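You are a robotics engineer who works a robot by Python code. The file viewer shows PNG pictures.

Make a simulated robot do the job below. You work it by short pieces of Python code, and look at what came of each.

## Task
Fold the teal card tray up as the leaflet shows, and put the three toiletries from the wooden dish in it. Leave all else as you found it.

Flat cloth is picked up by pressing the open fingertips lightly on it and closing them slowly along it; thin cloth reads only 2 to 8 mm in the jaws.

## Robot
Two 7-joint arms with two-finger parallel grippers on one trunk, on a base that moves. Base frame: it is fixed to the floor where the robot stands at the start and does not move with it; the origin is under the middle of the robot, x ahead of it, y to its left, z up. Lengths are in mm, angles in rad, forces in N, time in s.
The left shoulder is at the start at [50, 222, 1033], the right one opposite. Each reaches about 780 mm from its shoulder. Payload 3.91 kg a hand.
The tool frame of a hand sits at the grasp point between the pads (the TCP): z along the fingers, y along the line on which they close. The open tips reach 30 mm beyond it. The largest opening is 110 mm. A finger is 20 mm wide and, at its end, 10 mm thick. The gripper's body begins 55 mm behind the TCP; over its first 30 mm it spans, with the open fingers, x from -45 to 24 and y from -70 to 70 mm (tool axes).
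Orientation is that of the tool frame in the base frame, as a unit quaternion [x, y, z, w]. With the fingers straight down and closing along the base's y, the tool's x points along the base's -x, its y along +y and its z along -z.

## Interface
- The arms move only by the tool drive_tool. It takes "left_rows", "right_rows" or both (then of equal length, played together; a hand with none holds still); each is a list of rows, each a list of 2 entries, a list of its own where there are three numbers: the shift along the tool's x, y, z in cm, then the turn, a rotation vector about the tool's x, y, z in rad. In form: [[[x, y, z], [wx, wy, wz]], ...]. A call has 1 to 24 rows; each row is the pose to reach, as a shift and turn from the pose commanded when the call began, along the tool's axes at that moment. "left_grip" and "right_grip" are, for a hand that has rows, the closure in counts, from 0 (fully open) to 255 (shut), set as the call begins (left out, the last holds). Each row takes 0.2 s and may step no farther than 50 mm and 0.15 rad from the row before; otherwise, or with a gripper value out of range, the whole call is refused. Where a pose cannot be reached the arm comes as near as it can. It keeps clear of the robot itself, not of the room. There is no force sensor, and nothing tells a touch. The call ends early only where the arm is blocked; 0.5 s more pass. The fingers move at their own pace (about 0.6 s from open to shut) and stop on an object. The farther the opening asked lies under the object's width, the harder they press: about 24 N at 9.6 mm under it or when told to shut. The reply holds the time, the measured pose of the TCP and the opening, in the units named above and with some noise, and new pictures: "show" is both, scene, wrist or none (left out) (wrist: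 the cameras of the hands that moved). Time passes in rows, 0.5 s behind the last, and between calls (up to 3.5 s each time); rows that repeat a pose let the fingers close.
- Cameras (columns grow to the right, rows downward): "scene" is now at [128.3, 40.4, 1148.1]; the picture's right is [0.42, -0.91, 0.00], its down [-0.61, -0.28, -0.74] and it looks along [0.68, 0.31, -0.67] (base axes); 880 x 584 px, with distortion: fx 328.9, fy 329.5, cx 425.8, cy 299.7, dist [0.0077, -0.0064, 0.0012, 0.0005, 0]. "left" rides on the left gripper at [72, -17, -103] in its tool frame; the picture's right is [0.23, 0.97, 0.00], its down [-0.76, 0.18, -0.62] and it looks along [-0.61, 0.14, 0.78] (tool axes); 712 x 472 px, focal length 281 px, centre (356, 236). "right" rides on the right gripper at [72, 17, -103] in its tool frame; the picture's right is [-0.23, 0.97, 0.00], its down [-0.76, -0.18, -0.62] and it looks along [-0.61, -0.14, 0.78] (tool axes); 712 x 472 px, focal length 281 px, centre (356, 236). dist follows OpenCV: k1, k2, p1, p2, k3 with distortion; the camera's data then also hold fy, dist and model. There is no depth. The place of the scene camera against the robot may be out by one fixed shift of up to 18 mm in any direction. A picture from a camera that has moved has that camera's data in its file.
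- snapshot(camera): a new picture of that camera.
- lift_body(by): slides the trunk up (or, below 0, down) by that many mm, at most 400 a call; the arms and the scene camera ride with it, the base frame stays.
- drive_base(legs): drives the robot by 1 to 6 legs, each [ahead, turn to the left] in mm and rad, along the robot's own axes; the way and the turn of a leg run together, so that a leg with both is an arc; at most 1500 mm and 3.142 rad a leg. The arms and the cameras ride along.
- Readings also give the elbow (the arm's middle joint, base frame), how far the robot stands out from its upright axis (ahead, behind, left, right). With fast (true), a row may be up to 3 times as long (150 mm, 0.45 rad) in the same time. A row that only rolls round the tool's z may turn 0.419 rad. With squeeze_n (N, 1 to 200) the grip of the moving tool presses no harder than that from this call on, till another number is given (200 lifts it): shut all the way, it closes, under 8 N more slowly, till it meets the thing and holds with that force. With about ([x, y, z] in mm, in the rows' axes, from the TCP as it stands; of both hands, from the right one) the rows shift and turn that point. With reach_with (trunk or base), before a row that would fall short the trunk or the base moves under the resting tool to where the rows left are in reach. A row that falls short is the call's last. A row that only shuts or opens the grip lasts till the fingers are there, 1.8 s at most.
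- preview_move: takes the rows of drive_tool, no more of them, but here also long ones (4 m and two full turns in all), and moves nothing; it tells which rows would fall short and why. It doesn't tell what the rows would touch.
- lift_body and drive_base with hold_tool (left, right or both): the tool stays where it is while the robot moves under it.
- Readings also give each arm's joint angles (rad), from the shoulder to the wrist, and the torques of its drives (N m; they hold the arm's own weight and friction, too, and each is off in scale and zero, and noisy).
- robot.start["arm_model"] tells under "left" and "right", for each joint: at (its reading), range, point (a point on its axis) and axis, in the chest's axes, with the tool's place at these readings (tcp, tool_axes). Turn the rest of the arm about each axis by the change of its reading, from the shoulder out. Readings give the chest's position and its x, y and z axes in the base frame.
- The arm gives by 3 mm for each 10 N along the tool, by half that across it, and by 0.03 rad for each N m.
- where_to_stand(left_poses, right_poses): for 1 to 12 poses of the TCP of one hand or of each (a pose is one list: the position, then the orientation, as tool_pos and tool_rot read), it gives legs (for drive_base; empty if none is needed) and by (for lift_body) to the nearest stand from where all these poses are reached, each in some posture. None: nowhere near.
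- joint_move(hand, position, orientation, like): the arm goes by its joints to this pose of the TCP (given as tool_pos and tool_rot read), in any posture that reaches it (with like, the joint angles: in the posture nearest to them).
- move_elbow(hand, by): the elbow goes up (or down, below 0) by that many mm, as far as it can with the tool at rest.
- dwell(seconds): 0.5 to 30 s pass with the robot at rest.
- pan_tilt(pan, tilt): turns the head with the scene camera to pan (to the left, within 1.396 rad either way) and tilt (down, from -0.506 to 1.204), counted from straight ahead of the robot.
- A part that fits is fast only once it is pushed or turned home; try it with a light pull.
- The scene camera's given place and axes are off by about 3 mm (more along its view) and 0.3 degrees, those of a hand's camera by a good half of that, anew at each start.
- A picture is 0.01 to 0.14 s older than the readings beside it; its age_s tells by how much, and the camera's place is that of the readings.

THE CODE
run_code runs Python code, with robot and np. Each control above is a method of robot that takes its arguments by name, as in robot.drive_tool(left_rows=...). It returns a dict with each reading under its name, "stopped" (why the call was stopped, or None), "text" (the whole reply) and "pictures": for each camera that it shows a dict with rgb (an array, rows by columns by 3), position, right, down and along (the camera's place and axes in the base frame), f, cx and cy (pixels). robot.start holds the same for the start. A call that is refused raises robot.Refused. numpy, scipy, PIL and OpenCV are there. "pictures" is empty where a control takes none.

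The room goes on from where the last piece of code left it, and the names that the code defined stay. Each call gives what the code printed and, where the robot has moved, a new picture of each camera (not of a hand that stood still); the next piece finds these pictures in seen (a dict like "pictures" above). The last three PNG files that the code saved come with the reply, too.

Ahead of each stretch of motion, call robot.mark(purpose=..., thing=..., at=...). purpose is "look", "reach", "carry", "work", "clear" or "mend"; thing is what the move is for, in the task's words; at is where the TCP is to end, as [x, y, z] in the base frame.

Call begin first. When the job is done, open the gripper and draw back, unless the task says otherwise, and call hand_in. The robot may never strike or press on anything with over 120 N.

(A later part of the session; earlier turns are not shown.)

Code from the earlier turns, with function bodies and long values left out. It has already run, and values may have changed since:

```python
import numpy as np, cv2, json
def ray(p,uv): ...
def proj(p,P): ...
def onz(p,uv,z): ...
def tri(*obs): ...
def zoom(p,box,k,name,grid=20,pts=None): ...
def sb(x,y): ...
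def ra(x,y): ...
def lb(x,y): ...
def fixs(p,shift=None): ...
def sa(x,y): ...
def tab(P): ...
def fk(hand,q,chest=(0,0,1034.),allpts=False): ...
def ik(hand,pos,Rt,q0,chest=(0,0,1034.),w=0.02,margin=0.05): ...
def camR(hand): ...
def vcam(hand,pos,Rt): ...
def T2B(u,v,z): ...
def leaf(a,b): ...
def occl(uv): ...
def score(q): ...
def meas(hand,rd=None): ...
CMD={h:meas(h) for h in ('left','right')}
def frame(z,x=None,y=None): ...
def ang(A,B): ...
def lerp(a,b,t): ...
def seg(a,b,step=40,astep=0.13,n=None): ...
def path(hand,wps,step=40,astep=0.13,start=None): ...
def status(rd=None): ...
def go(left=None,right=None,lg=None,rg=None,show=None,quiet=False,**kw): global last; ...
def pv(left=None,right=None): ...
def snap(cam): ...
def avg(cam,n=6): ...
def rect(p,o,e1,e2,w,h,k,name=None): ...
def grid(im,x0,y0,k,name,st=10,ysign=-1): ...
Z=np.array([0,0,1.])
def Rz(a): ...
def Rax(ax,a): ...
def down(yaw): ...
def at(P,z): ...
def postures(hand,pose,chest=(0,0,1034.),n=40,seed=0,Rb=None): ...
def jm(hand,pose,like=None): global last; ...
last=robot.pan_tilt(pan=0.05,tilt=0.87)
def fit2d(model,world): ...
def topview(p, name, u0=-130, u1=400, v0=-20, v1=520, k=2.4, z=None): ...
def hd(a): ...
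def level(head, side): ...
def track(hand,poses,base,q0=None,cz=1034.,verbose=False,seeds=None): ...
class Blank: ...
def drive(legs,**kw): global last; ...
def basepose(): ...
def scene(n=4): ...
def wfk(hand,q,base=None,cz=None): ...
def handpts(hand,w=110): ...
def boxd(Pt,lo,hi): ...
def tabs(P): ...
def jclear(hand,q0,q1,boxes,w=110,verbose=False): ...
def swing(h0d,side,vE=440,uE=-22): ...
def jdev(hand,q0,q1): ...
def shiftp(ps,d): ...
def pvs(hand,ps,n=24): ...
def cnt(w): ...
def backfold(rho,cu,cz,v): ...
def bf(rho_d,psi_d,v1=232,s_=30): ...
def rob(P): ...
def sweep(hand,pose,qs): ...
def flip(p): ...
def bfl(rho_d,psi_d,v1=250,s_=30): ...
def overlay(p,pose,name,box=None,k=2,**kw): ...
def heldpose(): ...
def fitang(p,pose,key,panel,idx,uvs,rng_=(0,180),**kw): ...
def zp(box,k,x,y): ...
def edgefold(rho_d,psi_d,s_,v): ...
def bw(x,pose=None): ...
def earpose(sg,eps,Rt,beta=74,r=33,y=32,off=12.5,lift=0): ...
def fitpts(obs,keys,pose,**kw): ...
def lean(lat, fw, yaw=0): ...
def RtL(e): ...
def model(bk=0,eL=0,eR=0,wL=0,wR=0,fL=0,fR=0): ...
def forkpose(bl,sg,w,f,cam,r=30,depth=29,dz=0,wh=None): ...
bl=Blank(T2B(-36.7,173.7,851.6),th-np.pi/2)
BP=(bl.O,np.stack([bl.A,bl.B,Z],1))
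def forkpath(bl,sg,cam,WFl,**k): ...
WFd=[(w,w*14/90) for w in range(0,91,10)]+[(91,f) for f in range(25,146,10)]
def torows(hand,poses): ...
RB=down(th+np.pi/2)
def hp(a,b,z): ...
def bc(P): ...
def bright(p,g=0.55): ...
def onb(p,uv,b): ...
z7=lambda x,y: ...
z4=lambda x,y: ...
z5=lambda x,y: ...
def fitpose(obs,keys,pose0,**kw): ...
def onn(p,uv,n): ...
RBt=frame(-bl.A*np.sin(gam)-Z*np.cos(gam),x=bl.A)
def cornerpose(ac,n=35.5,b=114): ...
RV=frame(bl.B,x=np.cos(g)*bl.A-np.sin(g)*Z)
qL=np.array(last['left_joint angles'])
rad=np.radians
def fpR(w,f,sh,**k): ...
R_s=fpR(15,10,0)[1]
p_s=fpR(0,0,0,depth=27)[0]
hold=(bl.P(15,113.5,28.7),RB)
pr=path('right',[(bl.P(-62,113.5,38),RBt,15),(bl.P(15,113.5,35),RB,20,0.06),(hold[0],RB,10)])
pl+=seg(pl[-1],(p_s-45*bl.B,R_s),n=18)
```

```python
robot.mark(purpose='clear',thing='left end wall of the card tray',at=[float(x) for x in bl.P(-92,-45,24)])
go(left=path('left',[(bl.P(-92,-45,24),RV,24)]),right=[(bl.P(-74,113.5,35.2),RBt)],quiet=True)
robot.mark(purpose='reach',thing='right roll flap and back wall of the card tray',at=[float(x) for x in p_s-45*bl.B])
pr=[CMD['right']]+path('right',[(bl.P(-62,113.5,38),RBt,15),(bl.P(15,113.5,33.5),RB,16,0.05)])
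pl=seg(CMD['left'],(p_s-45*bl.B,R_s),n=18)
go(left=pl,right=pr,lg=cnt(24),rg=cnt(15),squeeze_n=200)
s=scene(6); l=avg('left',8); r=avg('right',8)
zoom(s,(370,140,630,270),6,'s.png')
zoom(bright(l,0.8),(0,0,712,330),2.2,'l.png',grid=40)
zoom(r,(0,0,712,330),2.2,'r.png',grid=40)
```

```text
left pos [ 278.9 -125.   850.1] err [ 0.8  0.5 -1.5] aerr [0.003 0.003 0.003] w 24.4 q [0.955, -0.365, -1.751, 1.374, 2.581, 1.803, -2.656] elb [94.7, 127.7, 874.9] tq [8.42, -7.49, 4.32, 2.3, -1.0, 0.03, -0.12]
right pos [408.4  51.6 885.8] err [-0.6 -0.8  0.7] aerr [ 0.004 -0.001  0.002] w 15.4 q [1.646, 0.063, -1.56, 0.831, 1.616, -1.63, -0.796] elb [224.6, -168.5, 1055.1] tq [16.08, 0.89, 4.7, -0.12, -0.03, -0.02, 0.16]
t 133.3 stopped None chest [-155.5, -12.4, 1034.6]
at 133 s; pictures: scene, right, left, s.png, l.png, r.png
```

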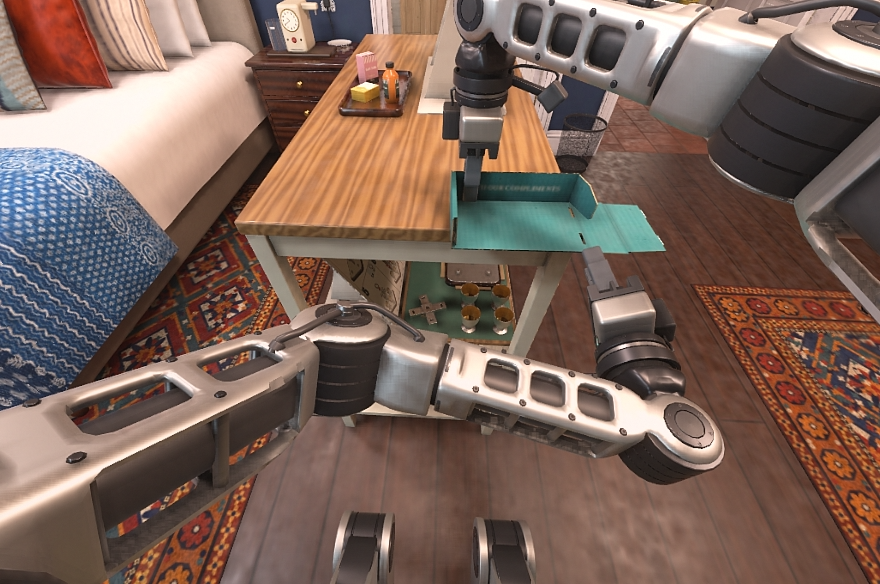

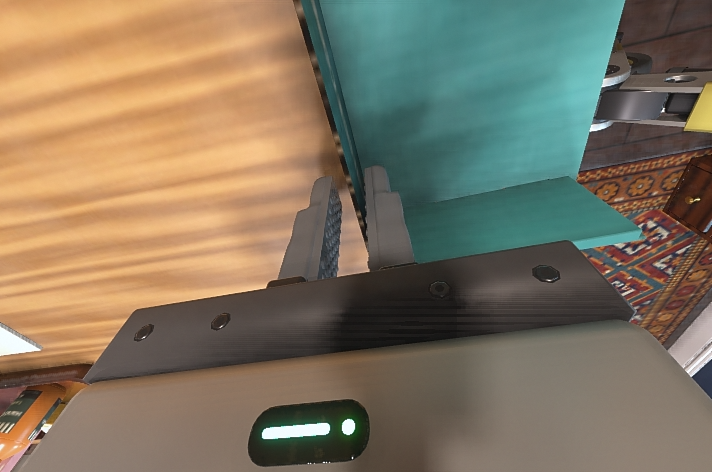

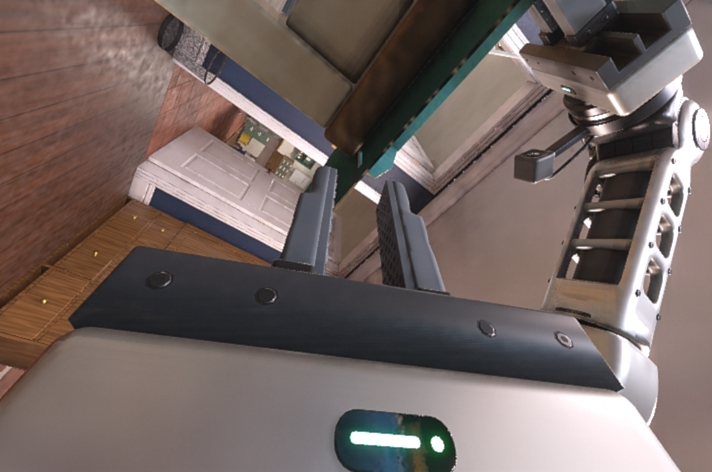

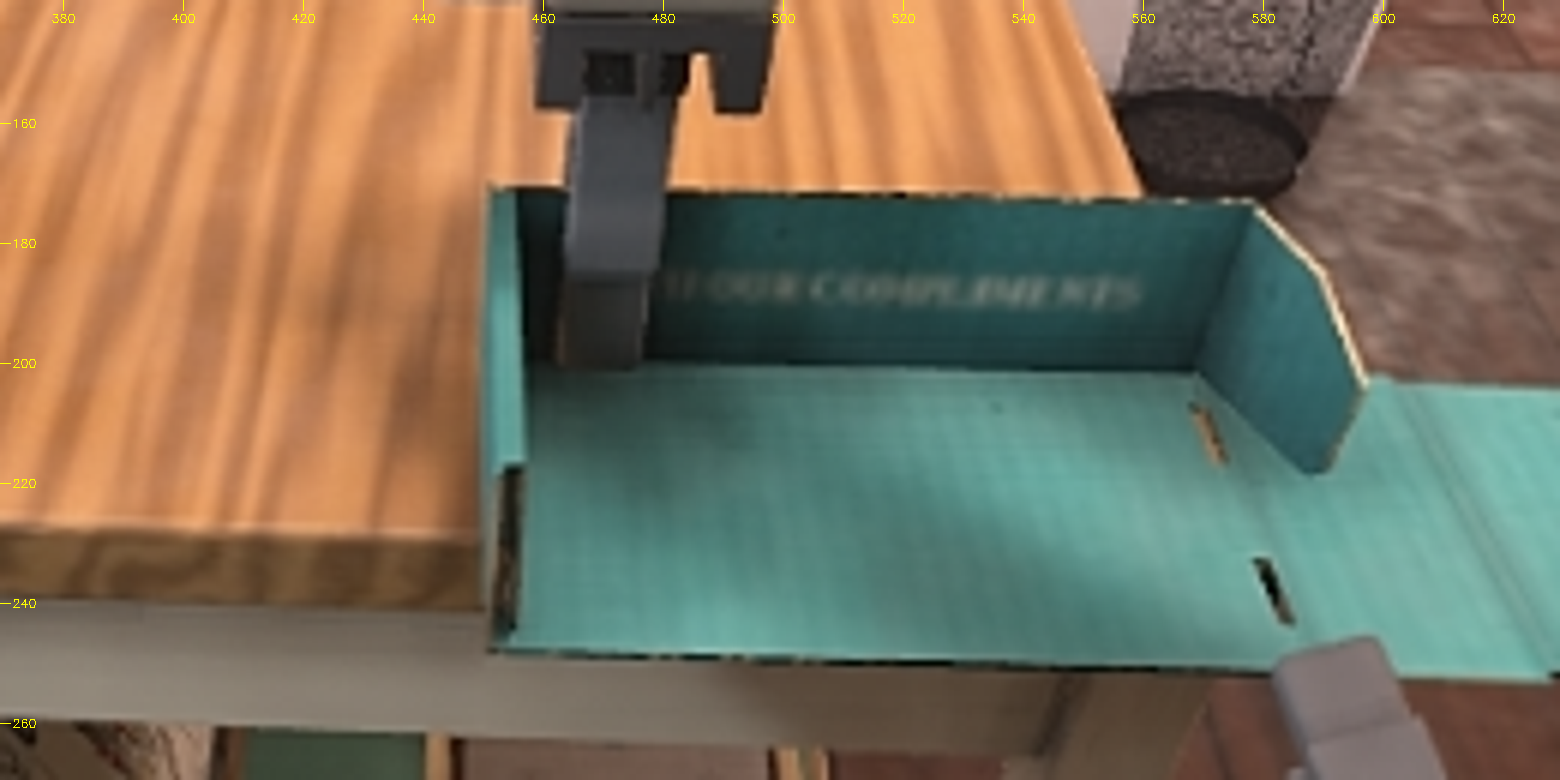

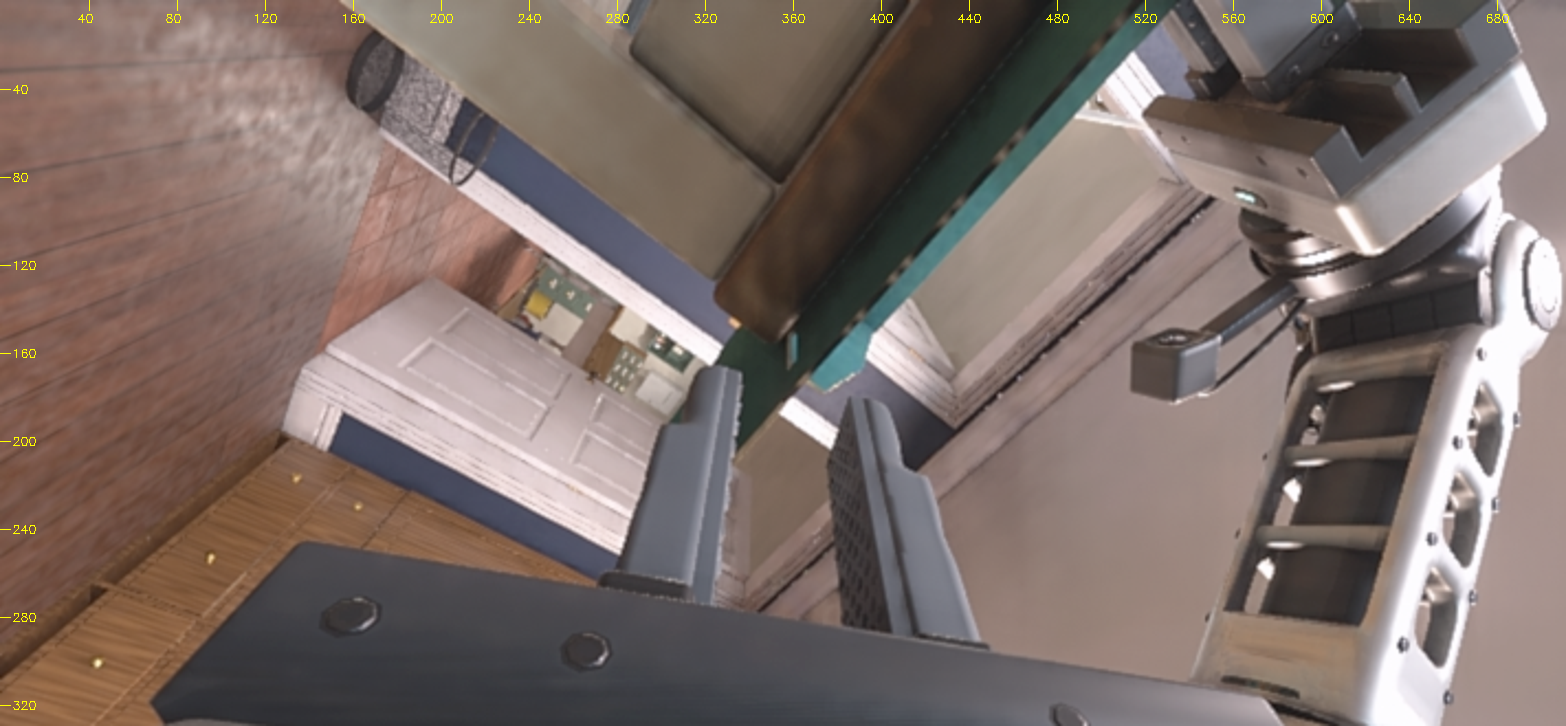

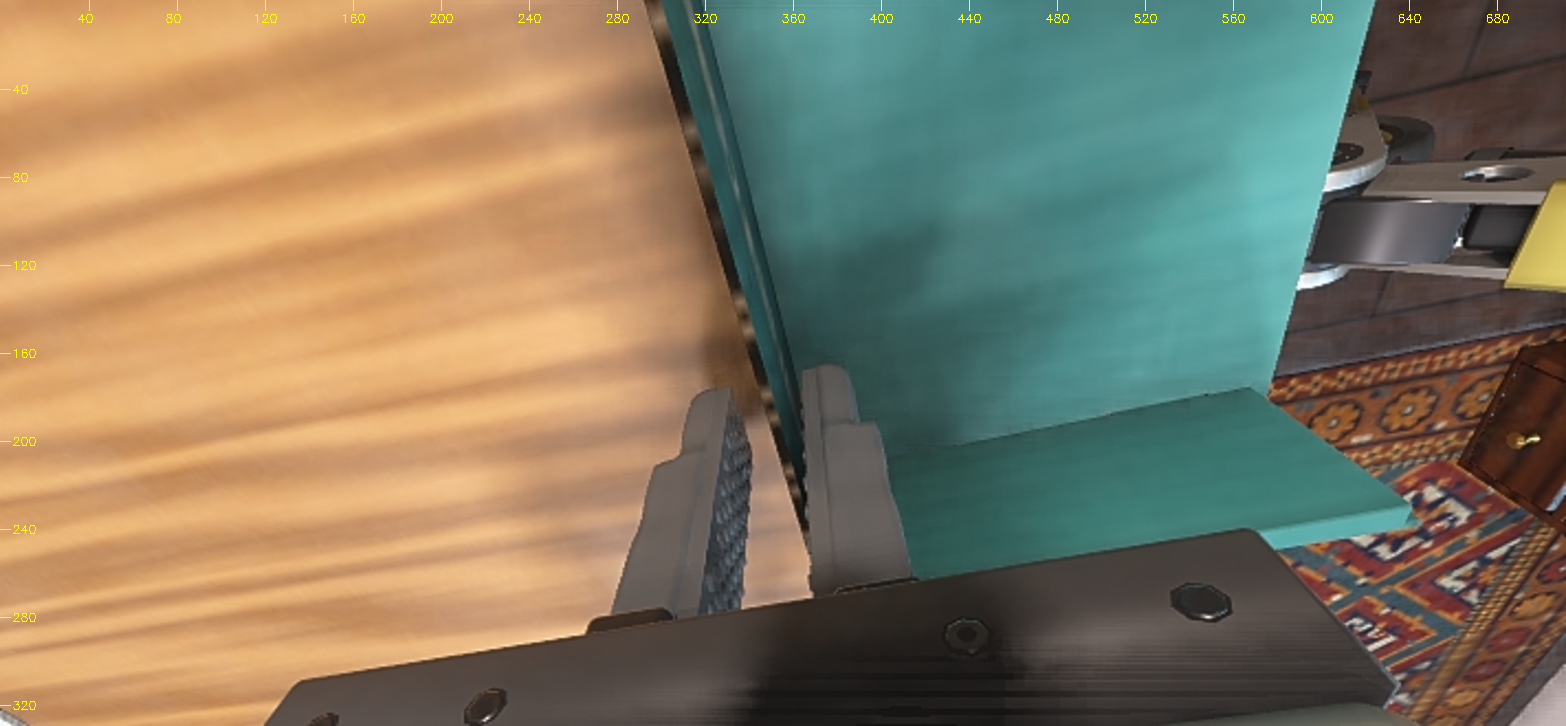

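```python
s=scene(8)
zoom(s,(440,160,680,270),6.5,'s.png',grid=10)
print(pvs('right',path('right',[(bl.P(-66,113.5,32),RB,20)])))
print(pvs('right',path('right',[(bl.P(-86,113.5,32),RB,20)])))
```

```text
every row is in reach
right hand would fall short: row 6 (row 6: joint 2 at its end ; short by 11.0 mm and 0.0 rad; no clear posture reaches the last pose from here; it does with the base 100.0 mm ahead and 0.0 to the left; it does with the tool turned by [0.087, -0.524, 0.0] rad about the base axes
at 133 s; pictures: scene, s.png
```

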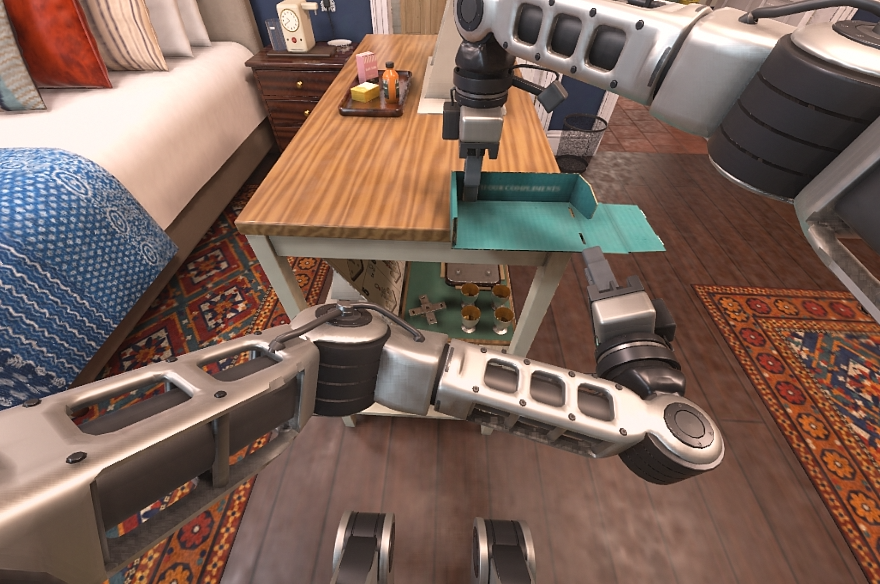

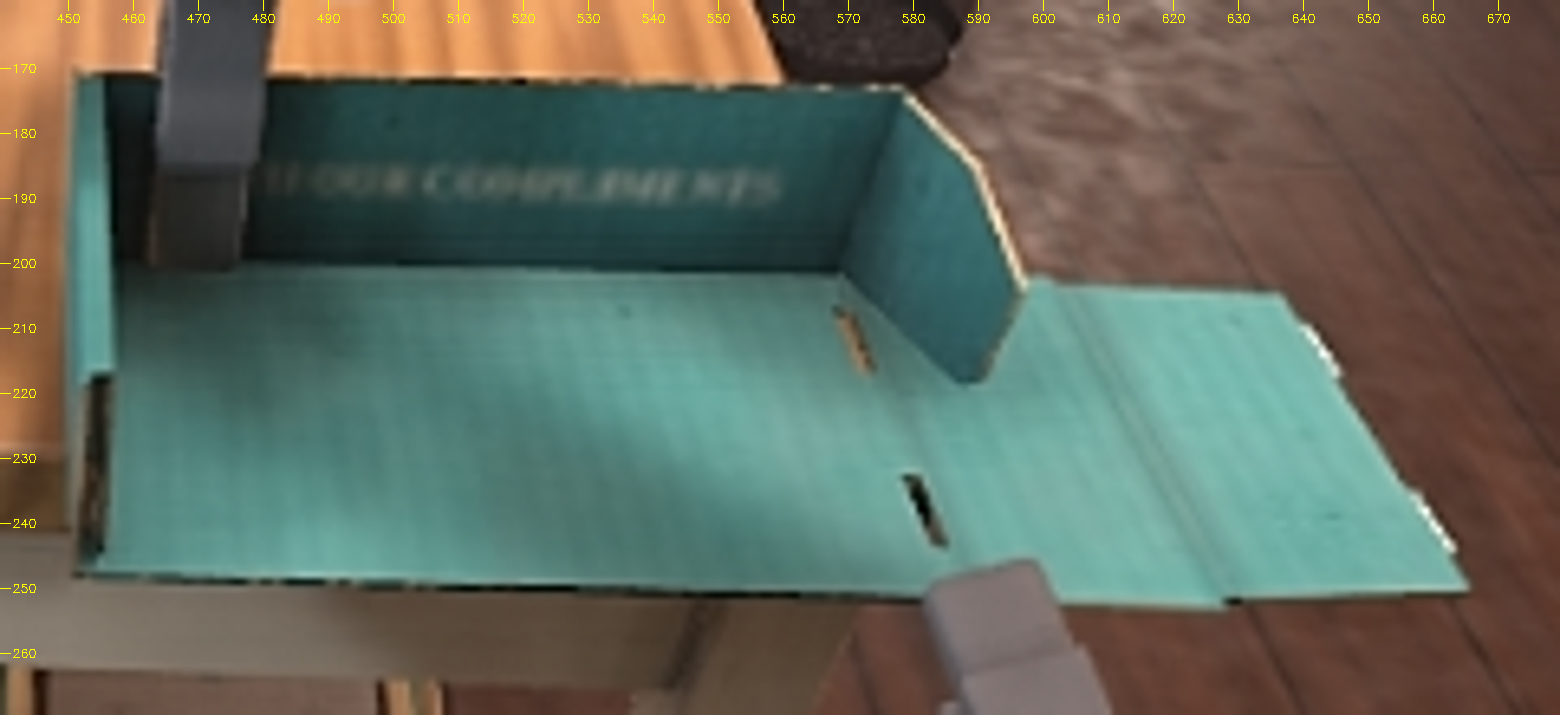

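```python
for nm,px,n in [('FL',(451.3,247.8),0),('wall/flap front',(628.3,252.6),0),('BR',(568.5,201.3),0.75),('eartip',(588.5,218),2.5),('tip front',(665.3,250.3),0),('tip back',(636.6,204.6),0),('backtopR',(578.7,173.2),46.5),('backtopL',(455.5,171),46.5),('slotF',(581.8,237.8),0.7),('slotB',(571.2,212),0.7)]:
    print(nm,onn(s,px,n).round(1))
r=avg('right',8)
for nm,px,n in [('front1',(622,2),0.75),('frontcorner',(578,178),0.75),('flapfoot',(567,176.5),0.75),('flapfoot2',(440,201),0.75),('backtop1',(296,2),46.5),('backtop2',(364,230),46.5),('backfoot',(319,2),0.75),('backfoot2',(362,160),0.75)]:
    print(nm,onn(r,px,n).round(1))
```

```text
FL [-7.8 -7.7  0. ]
wall/flap front [219.9  -4.5   0. ]
BR [168.6 107.4   0.8]
eartip [186.4  64.1   2.5]
tip front [269.2   2.7   0. ]
tip back [268.8 105.4   0. ]
backtopR [167.5 106.4  46.5]
backtopL [ -5.2 103.2  46.5]
slotF [167.1  21.4   0.7]
slotB [166.4  80.    0.7]
front1 [68.6  2.3  0.8]
frontcorner [-5.7 -0.2  0.8]
flapfoot [-3.4  5.7  0.8]
flapfoot2 [-3.6 71.8  0.8]
backtop1 [ 93.4 112.9  46.5]
backtop2 [ 20.5 111.4  46.5]
backfoot [ 94.  111.7   0.8]
backfoot2 [ 30.  109.3   0.8]
at 133 s; pictures: none, as the robot has not moved
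```

```python
robot.mark(purpose='mend',thing='card tray, slid back along the table edge',at=[float(x) for x in bl.P(-66,113.5,33)])
go(right=[(bl.P(15,113.5,34),RB)],rg=255,quiet=True)
pr=path('right',[(bl.P(-66,113.5,34),RB,18)])
R_s=fpR(0,11,0)[1]
pl=seg(CMD['left'],(bl.P(168,-45,1),R_s),n=len(pr))
print(pvs('left',pl+[(bl.P(168,0,1),R_s)]+[fpR(0,11,5,depth=27)]))
go(right=pr,left=pl)
s=scene(8); l=avg('left',8); r=avg('right',8)
zoom(s,(380,160,620,270),6.5,'s.png',grid=10)
zoom(bright(l,0.7),(240,60,500,300),4,'l.png',grid=20)
```

```text
every row is in reach
left pos [ 278.5 -125.5  851.3] err [-0.  -0.4 -1.3] aerr [-0.004  0.003  0.003] w 24.4 q [0.974, -0.367, -1.756, 1.386, 2.606, 1.815, -2.892] elb [95.4, 129.1, 878.3] tq [8.11, -7.86, 3.91, 1.76, -1.14, 0.07, -0.03]
right pos [395.8 131.2 886.6] err [ 0.4 -1.   1. ] aerr [0.003 0.    0.002] w 1.1 q [1.648, -0.328, -1.538, 0.302, 1.587, -1.641, -0.934] elb [182.9, -61.2, 1056.8] tq [15.65, 1.13, 1.81, 0.17, -0.08, 0.03, 0.2]
t 135.4 stopped None chest [-156.0, -13.2, 1033.0]
at 135 s; pictures: scene, right, left, s.png, l.png
```

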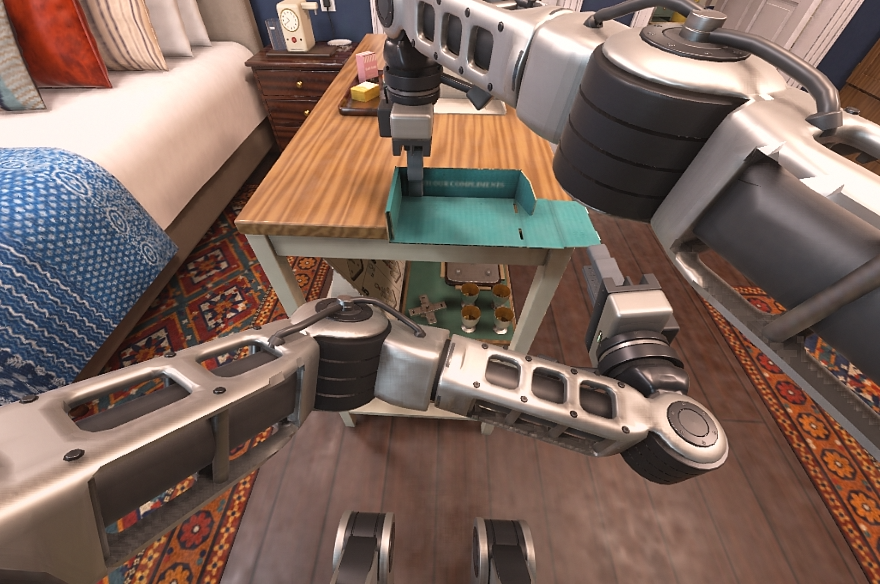

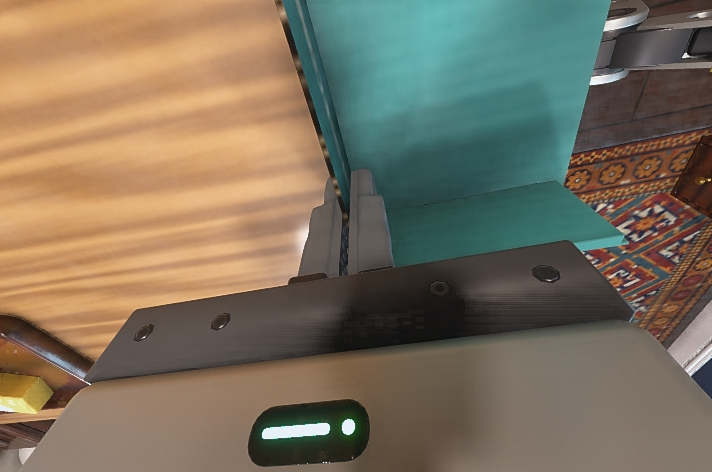

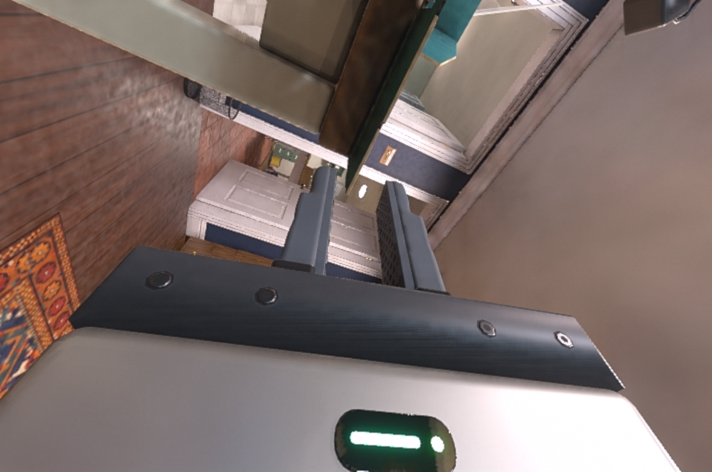

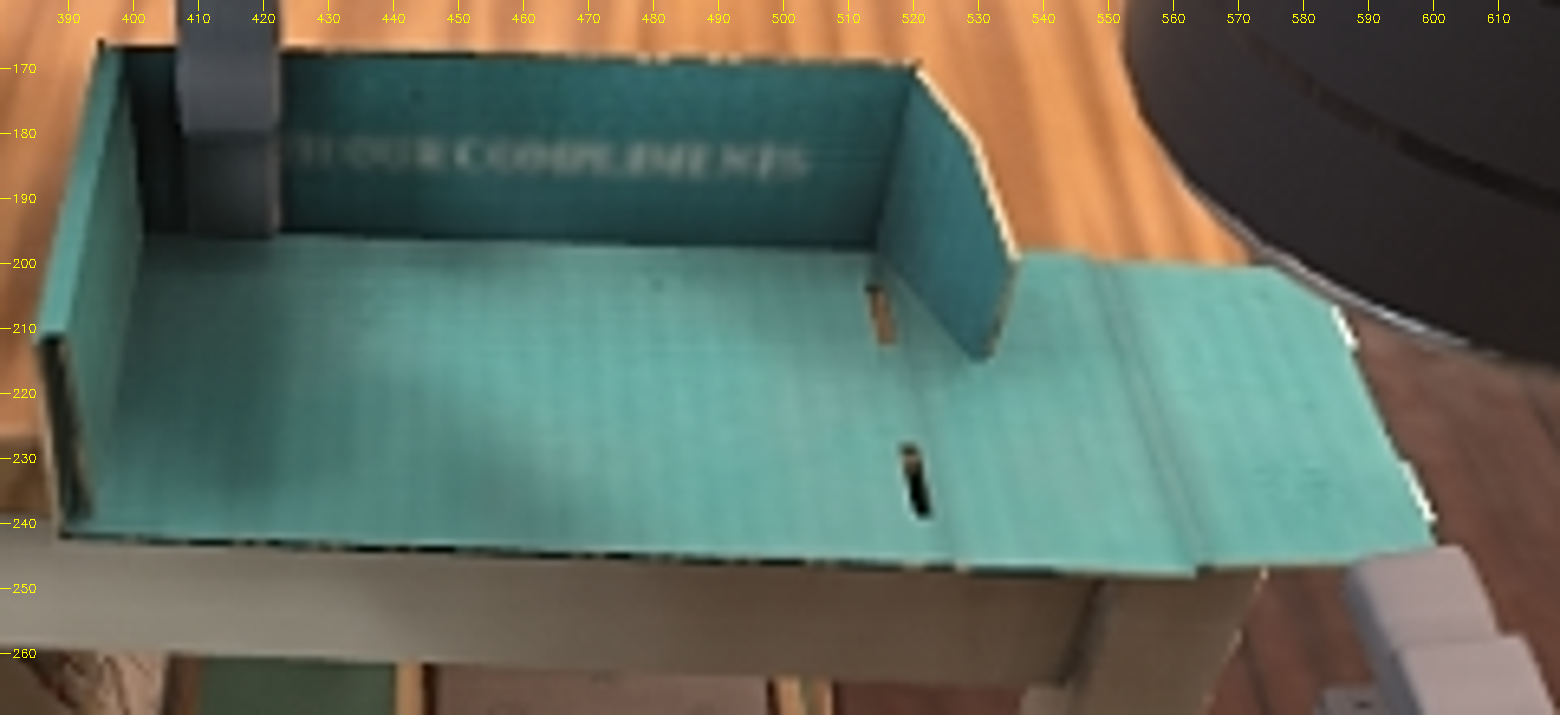

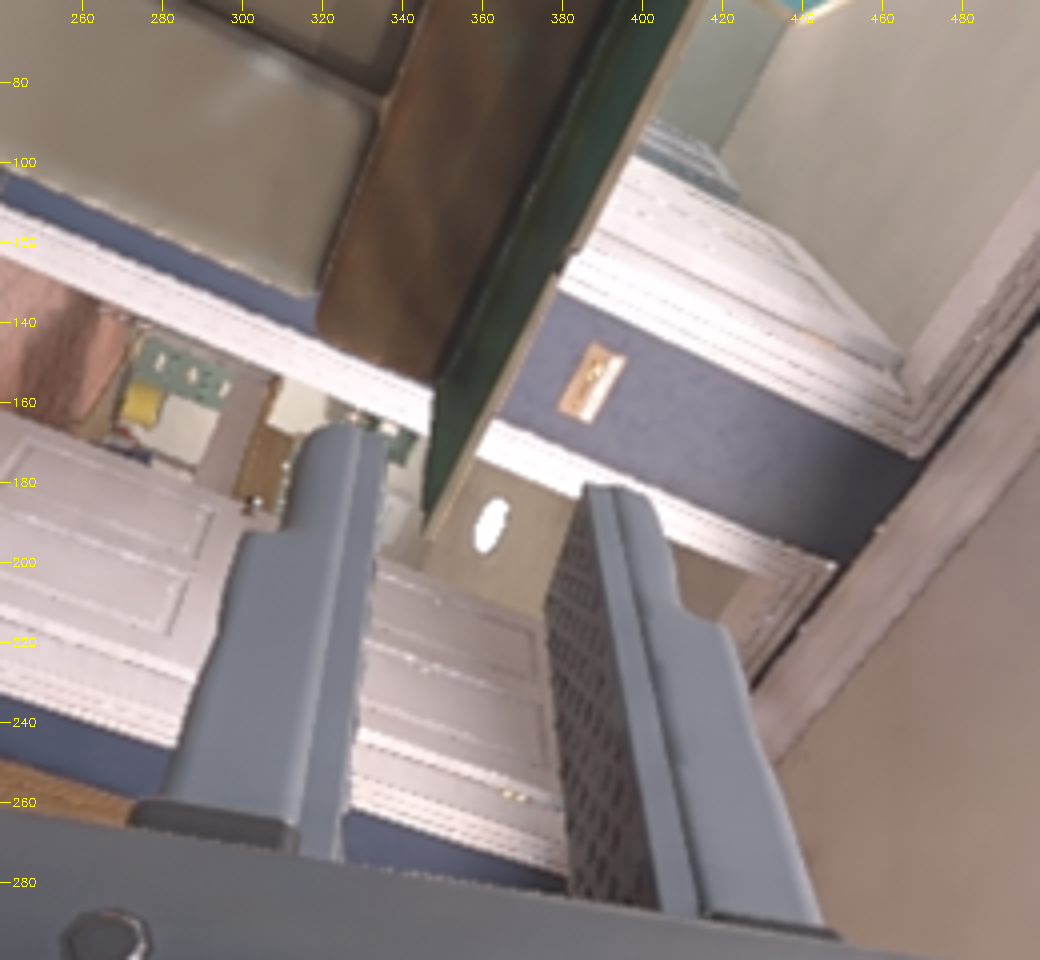

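```python
for nm,px,n in [('FL',(389,242),0),('creaseF',(526.5,246.7),0),('wall/flap front',(563.3,247.7),0),('BR',(513.8,197.3),0.75),('eartip',(530,214.5),2.5),('backtopR',(520.3,169.2),46.5),('backtopL',(395,166.3),46.5),('slotF',(520.5,233.5),0.7),('slotB',(515,207.8),0.7)]:
    print(nm,onn(s,px,n).round(1))
print('tri wall end',bc(tri([s,l],[(563.3,247.7),(383,122)])) if True else '')
for b in (0,1.5,3): print(onb(l,(383,122),b).round(1),onb(l,(346.5,194.5),b+6).round(1))
r=avg('right',8)
for nm,px,n in [('front1',(611,2),0.75),('frontcorner',(565,185),0.75),('flapfoot',(556,180.5),0.75),('flapfoot2',(400,209),0.75),('backtop1',(276,2),46.5),('backfoot',(305,2),0.75),('backfoot2',(349,165),0.75)]:
    print(nm,onn(r,px,n).round(1))
```

```text
FL [-90.3  -1.5   0. ]
creaseF [90.6 -1.2  0. ]
wall/flap front [138.1  -0.6   0. ]
BR [ 87.2 112.2   0.8]
eartip [104.6  66.6   2.5]
backtopR [ 87.  111.3  46.5]
backtopL [-91.9 110.1  46.5]
slotF [86.1 24.9  0.7]
slotB [85.8 84.7  0.7]
Traceback (most recent call last):
  File "code102", line 3, in <module>
    print('tri wall end',bc(tri([s,l],[(563.3,247.7),(383,122)])) if True else '')
                            ~~~^^^^^^^^^^^^^^^^^^^^^^^^^^^^^^^^^
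  File "code2", line 27, in tri
    o,d=ray(p,uv);M=np.eye(3)-np.outer(d,d);A+=M;b+=M@o;R.append((o,M))
        ~~~^^^^^^
  File "code2", line 5, in ray
    u,v=uv
    ^^^
ValueError: too many values to unpack (expected 2)
at 135 s; pictures: none, as the robot has not moved
```

```python
for b in (0,1.5,3): print(onb(l,(383,122),b).round(1),onb(l,(346.5,194.5),b+6).round(1))
r=avg('right',8)
for nm,px,n in [('front1',(611,2),0.75),('frontcorner',(565,185),0.75),('flapfoot',(556,180.5),0.75),('flapfoot2',(400,209),0.75),('backtop1',(276,2),46.5),('backfoot',(305,2),0.75),('backfoot2',(349,165),0.75)]:
    print(nm,onn(r,px,n).round(1))
```

```text
[135.6   0.    0.4] [185.3   6.    1.2]
[135.9   1.5   0.7] [186.1   7.5   1.5]
[136.3   3.    1. ] [186.9   9.    1.8]
front1 [-11.6   4.1   0.8]
frontcorner [-90.5   3.4   0.8]
flapfoot [-86.5   8.8   0.8]
flapfoot2 [-85.7  93.2   0.8]
backtop1 [ 13.7 116.9  46.5]
backfoot [ 14.4 115.8   0.8]
backfoot2 [-52.6 115.5   0.8]
at 135 s; pictures: none, as the robot has not moved
```

```python
SH=2.2
def FP(w,f,**k):
    k.setdefault('depth',27); return fpR(w,f,SH,**k)
pk=FP(0,11)
robot.mark(purpose='reach',thing='right roll flap of the card tray',at=[float(x) for x in pk[0]])
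go(left=path('left',[(pk[0]-4*Z,pk[1],24)]),quiet=True)
go(left=[(pk[0]-2*Z,pk[1]),pk,pk,pk],lg=255,squeeze_n=10)
robot.mark(purpose='reach',thing='back wall of the card tray, to hold it upright',at=[float(x) for x in bl.P(13,113.3,32)])
pr=[(bl.P(-66,113.3,34.5),RB),(bl.P(-63,113.3,37),RB)]
pr+=path('right',[(bl.P(13,113.3,34),RB,26)],start=pr[-1])
go(right=pr,rg=cnt(20),squeeze_n=200)
s=scene(6); r=avg('right',6)
zoom(s,(380,160,620,270),6.5,'s.png',grid=10)
```

```text
left pos [ 323.4 -119.7  858.6] err [ 0.7 -0.2  0.8] aerr [0.003 0.003 0.002] w 1.5 q [0.97, -0.353, -1.656, 1.279, 2.574, 1.663, -2.918] elb [96.6, 134.8, 880.0] tq [8.94, -8.23, 3.68, 2.03, -1.08, -0.05, 0.0]
right pos [395.9 131.3 886.6] err [ 0.5 -0.9  1. ] aerr [ 0.004 -0.001  0.002] w 1.1 q [1.646, -0.326, -1.538, 0.309, 1.585, -1.639, -0.93] elb [184.8, -65.6, 1055.7] tq [15.17, 1.44, 2.17, 0.03, 0.04, 0.04, 0.18]
t 137.6 stopped None chest [-155.7, -13.9, 1034.9]
left pos [ 323.6 -119.6  858.6] err [ 0.9 -0.1  0.8] aerr [ 0.004 -0.     0.003] w 1.5 q [0.976, -0.353, -1.653, 1.285, 2.574, 1.665, -2.923] elb [99.5, 132.7, 877.2] tq [8.34, -8.61, 3.98, 1.92, -1.06, 0.03, -0.04]
right pos [408.2  53.7 885.4] err [-0.3 -0.6 -0.2] aerr [ 0.004 -0.001  0.002] w 20.4 q [1.665, 0.059, -1.588, 0.833, 1.649, -1.62, -0.792] elb [223.8, -166.0, 1060.0] tq [15.39, 0.33, 4.51, -0.85, -0.04, -0.1, 0.12]
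t 139.3 stopped None chest [-156.2, -12.4, 1031.3]
at 139 s; pictures: scene, right, left, s.png
```

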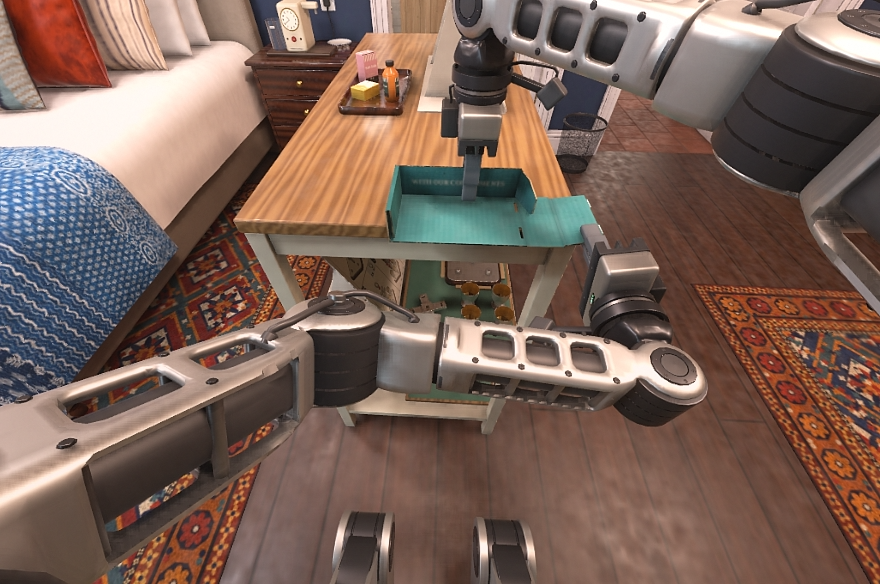

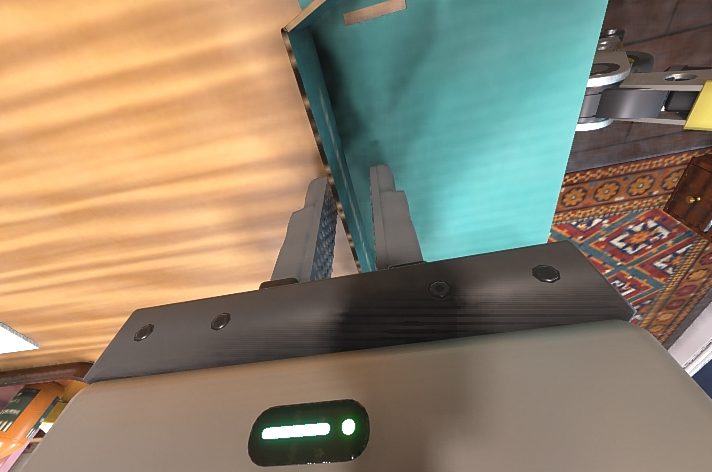

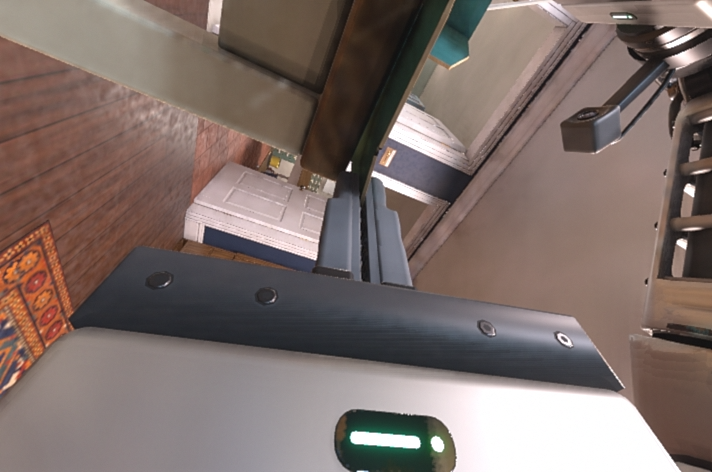

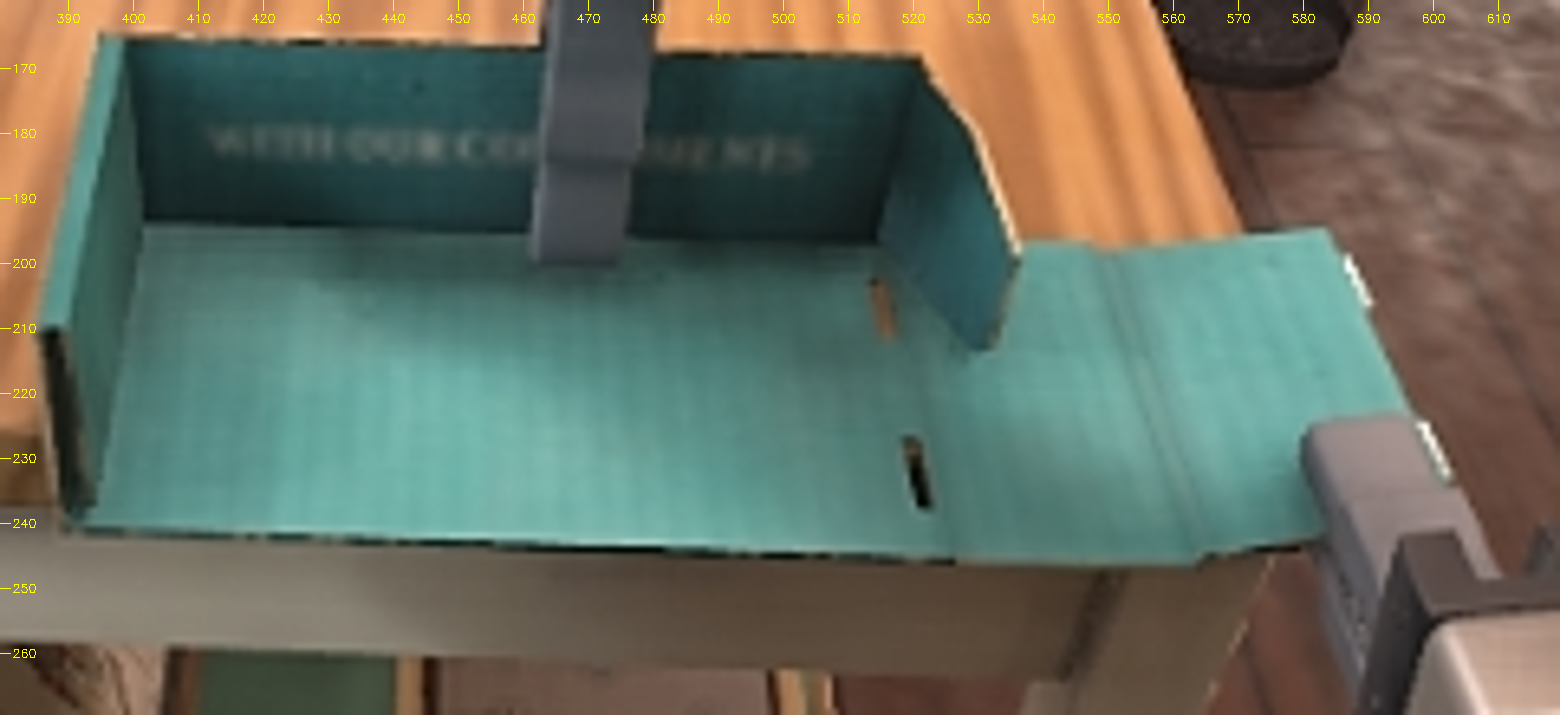

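```python
go(right=[(bl.P(13,113.3,34),RB)],rg=255,squeeze_n=200,quiet=True)
robot.mark(purpose='work',thing='right end wall of the card tray: fold up',at=[float(x) for x in FP(91,14)[0]])
pl=[FP(w,11+w*3/90) for w in (5,11,18,25,32,39,46)]
print(pvs('left',pl+[FP(w,14) for w in (60,75,91)]))
go(right=[(bl.P(13,113.3,32),RB)],quiet=True)
go(left=pl)
s=scene(6); l=avg('left',6); r=avg('right',6)
zoom(s,(380,140,620,270),6.5,'s.png',grid=10)
zoom(bright(l,0.7),(240,0,600,300),3,'l.png',grid=20)
zoom(r,(240,0,620,280),3,'r.png',grid=20)
```

```text
every row is in reach
left pos [319.5 -89.9 914.3] err [ 1.8  0.1 -0.5] aerr [0.004 0.002 0.007] w 1.5 q [0.892, -0.265, -1.438, 1.518, 2.435, 1.648, -2.361] elb [91.5, 156.5, 858.1] tq [9.39, -8.36, 4.0, 2.32, -1.47, -0.33, -0.09]
right pos [408.7  53.7 885.1] err [ 0.2 -0.6  1.5] aerr [0.004 0.002 0.005] w 1.3 q [1.656, 0.054, -1.588, 0.822, 1.649, -1.618, -0.801] elb [225.0, -168.8, 1060.0] tq [14.32, 1.39, 3.47, 0.35, -0.21, -0.22, 0.27]
t 142.1 stopped None chest [-155.1, -13.5, 1033.7]
at 142 s; pictures: scene, right, left, s.png, l.png, r.png
```

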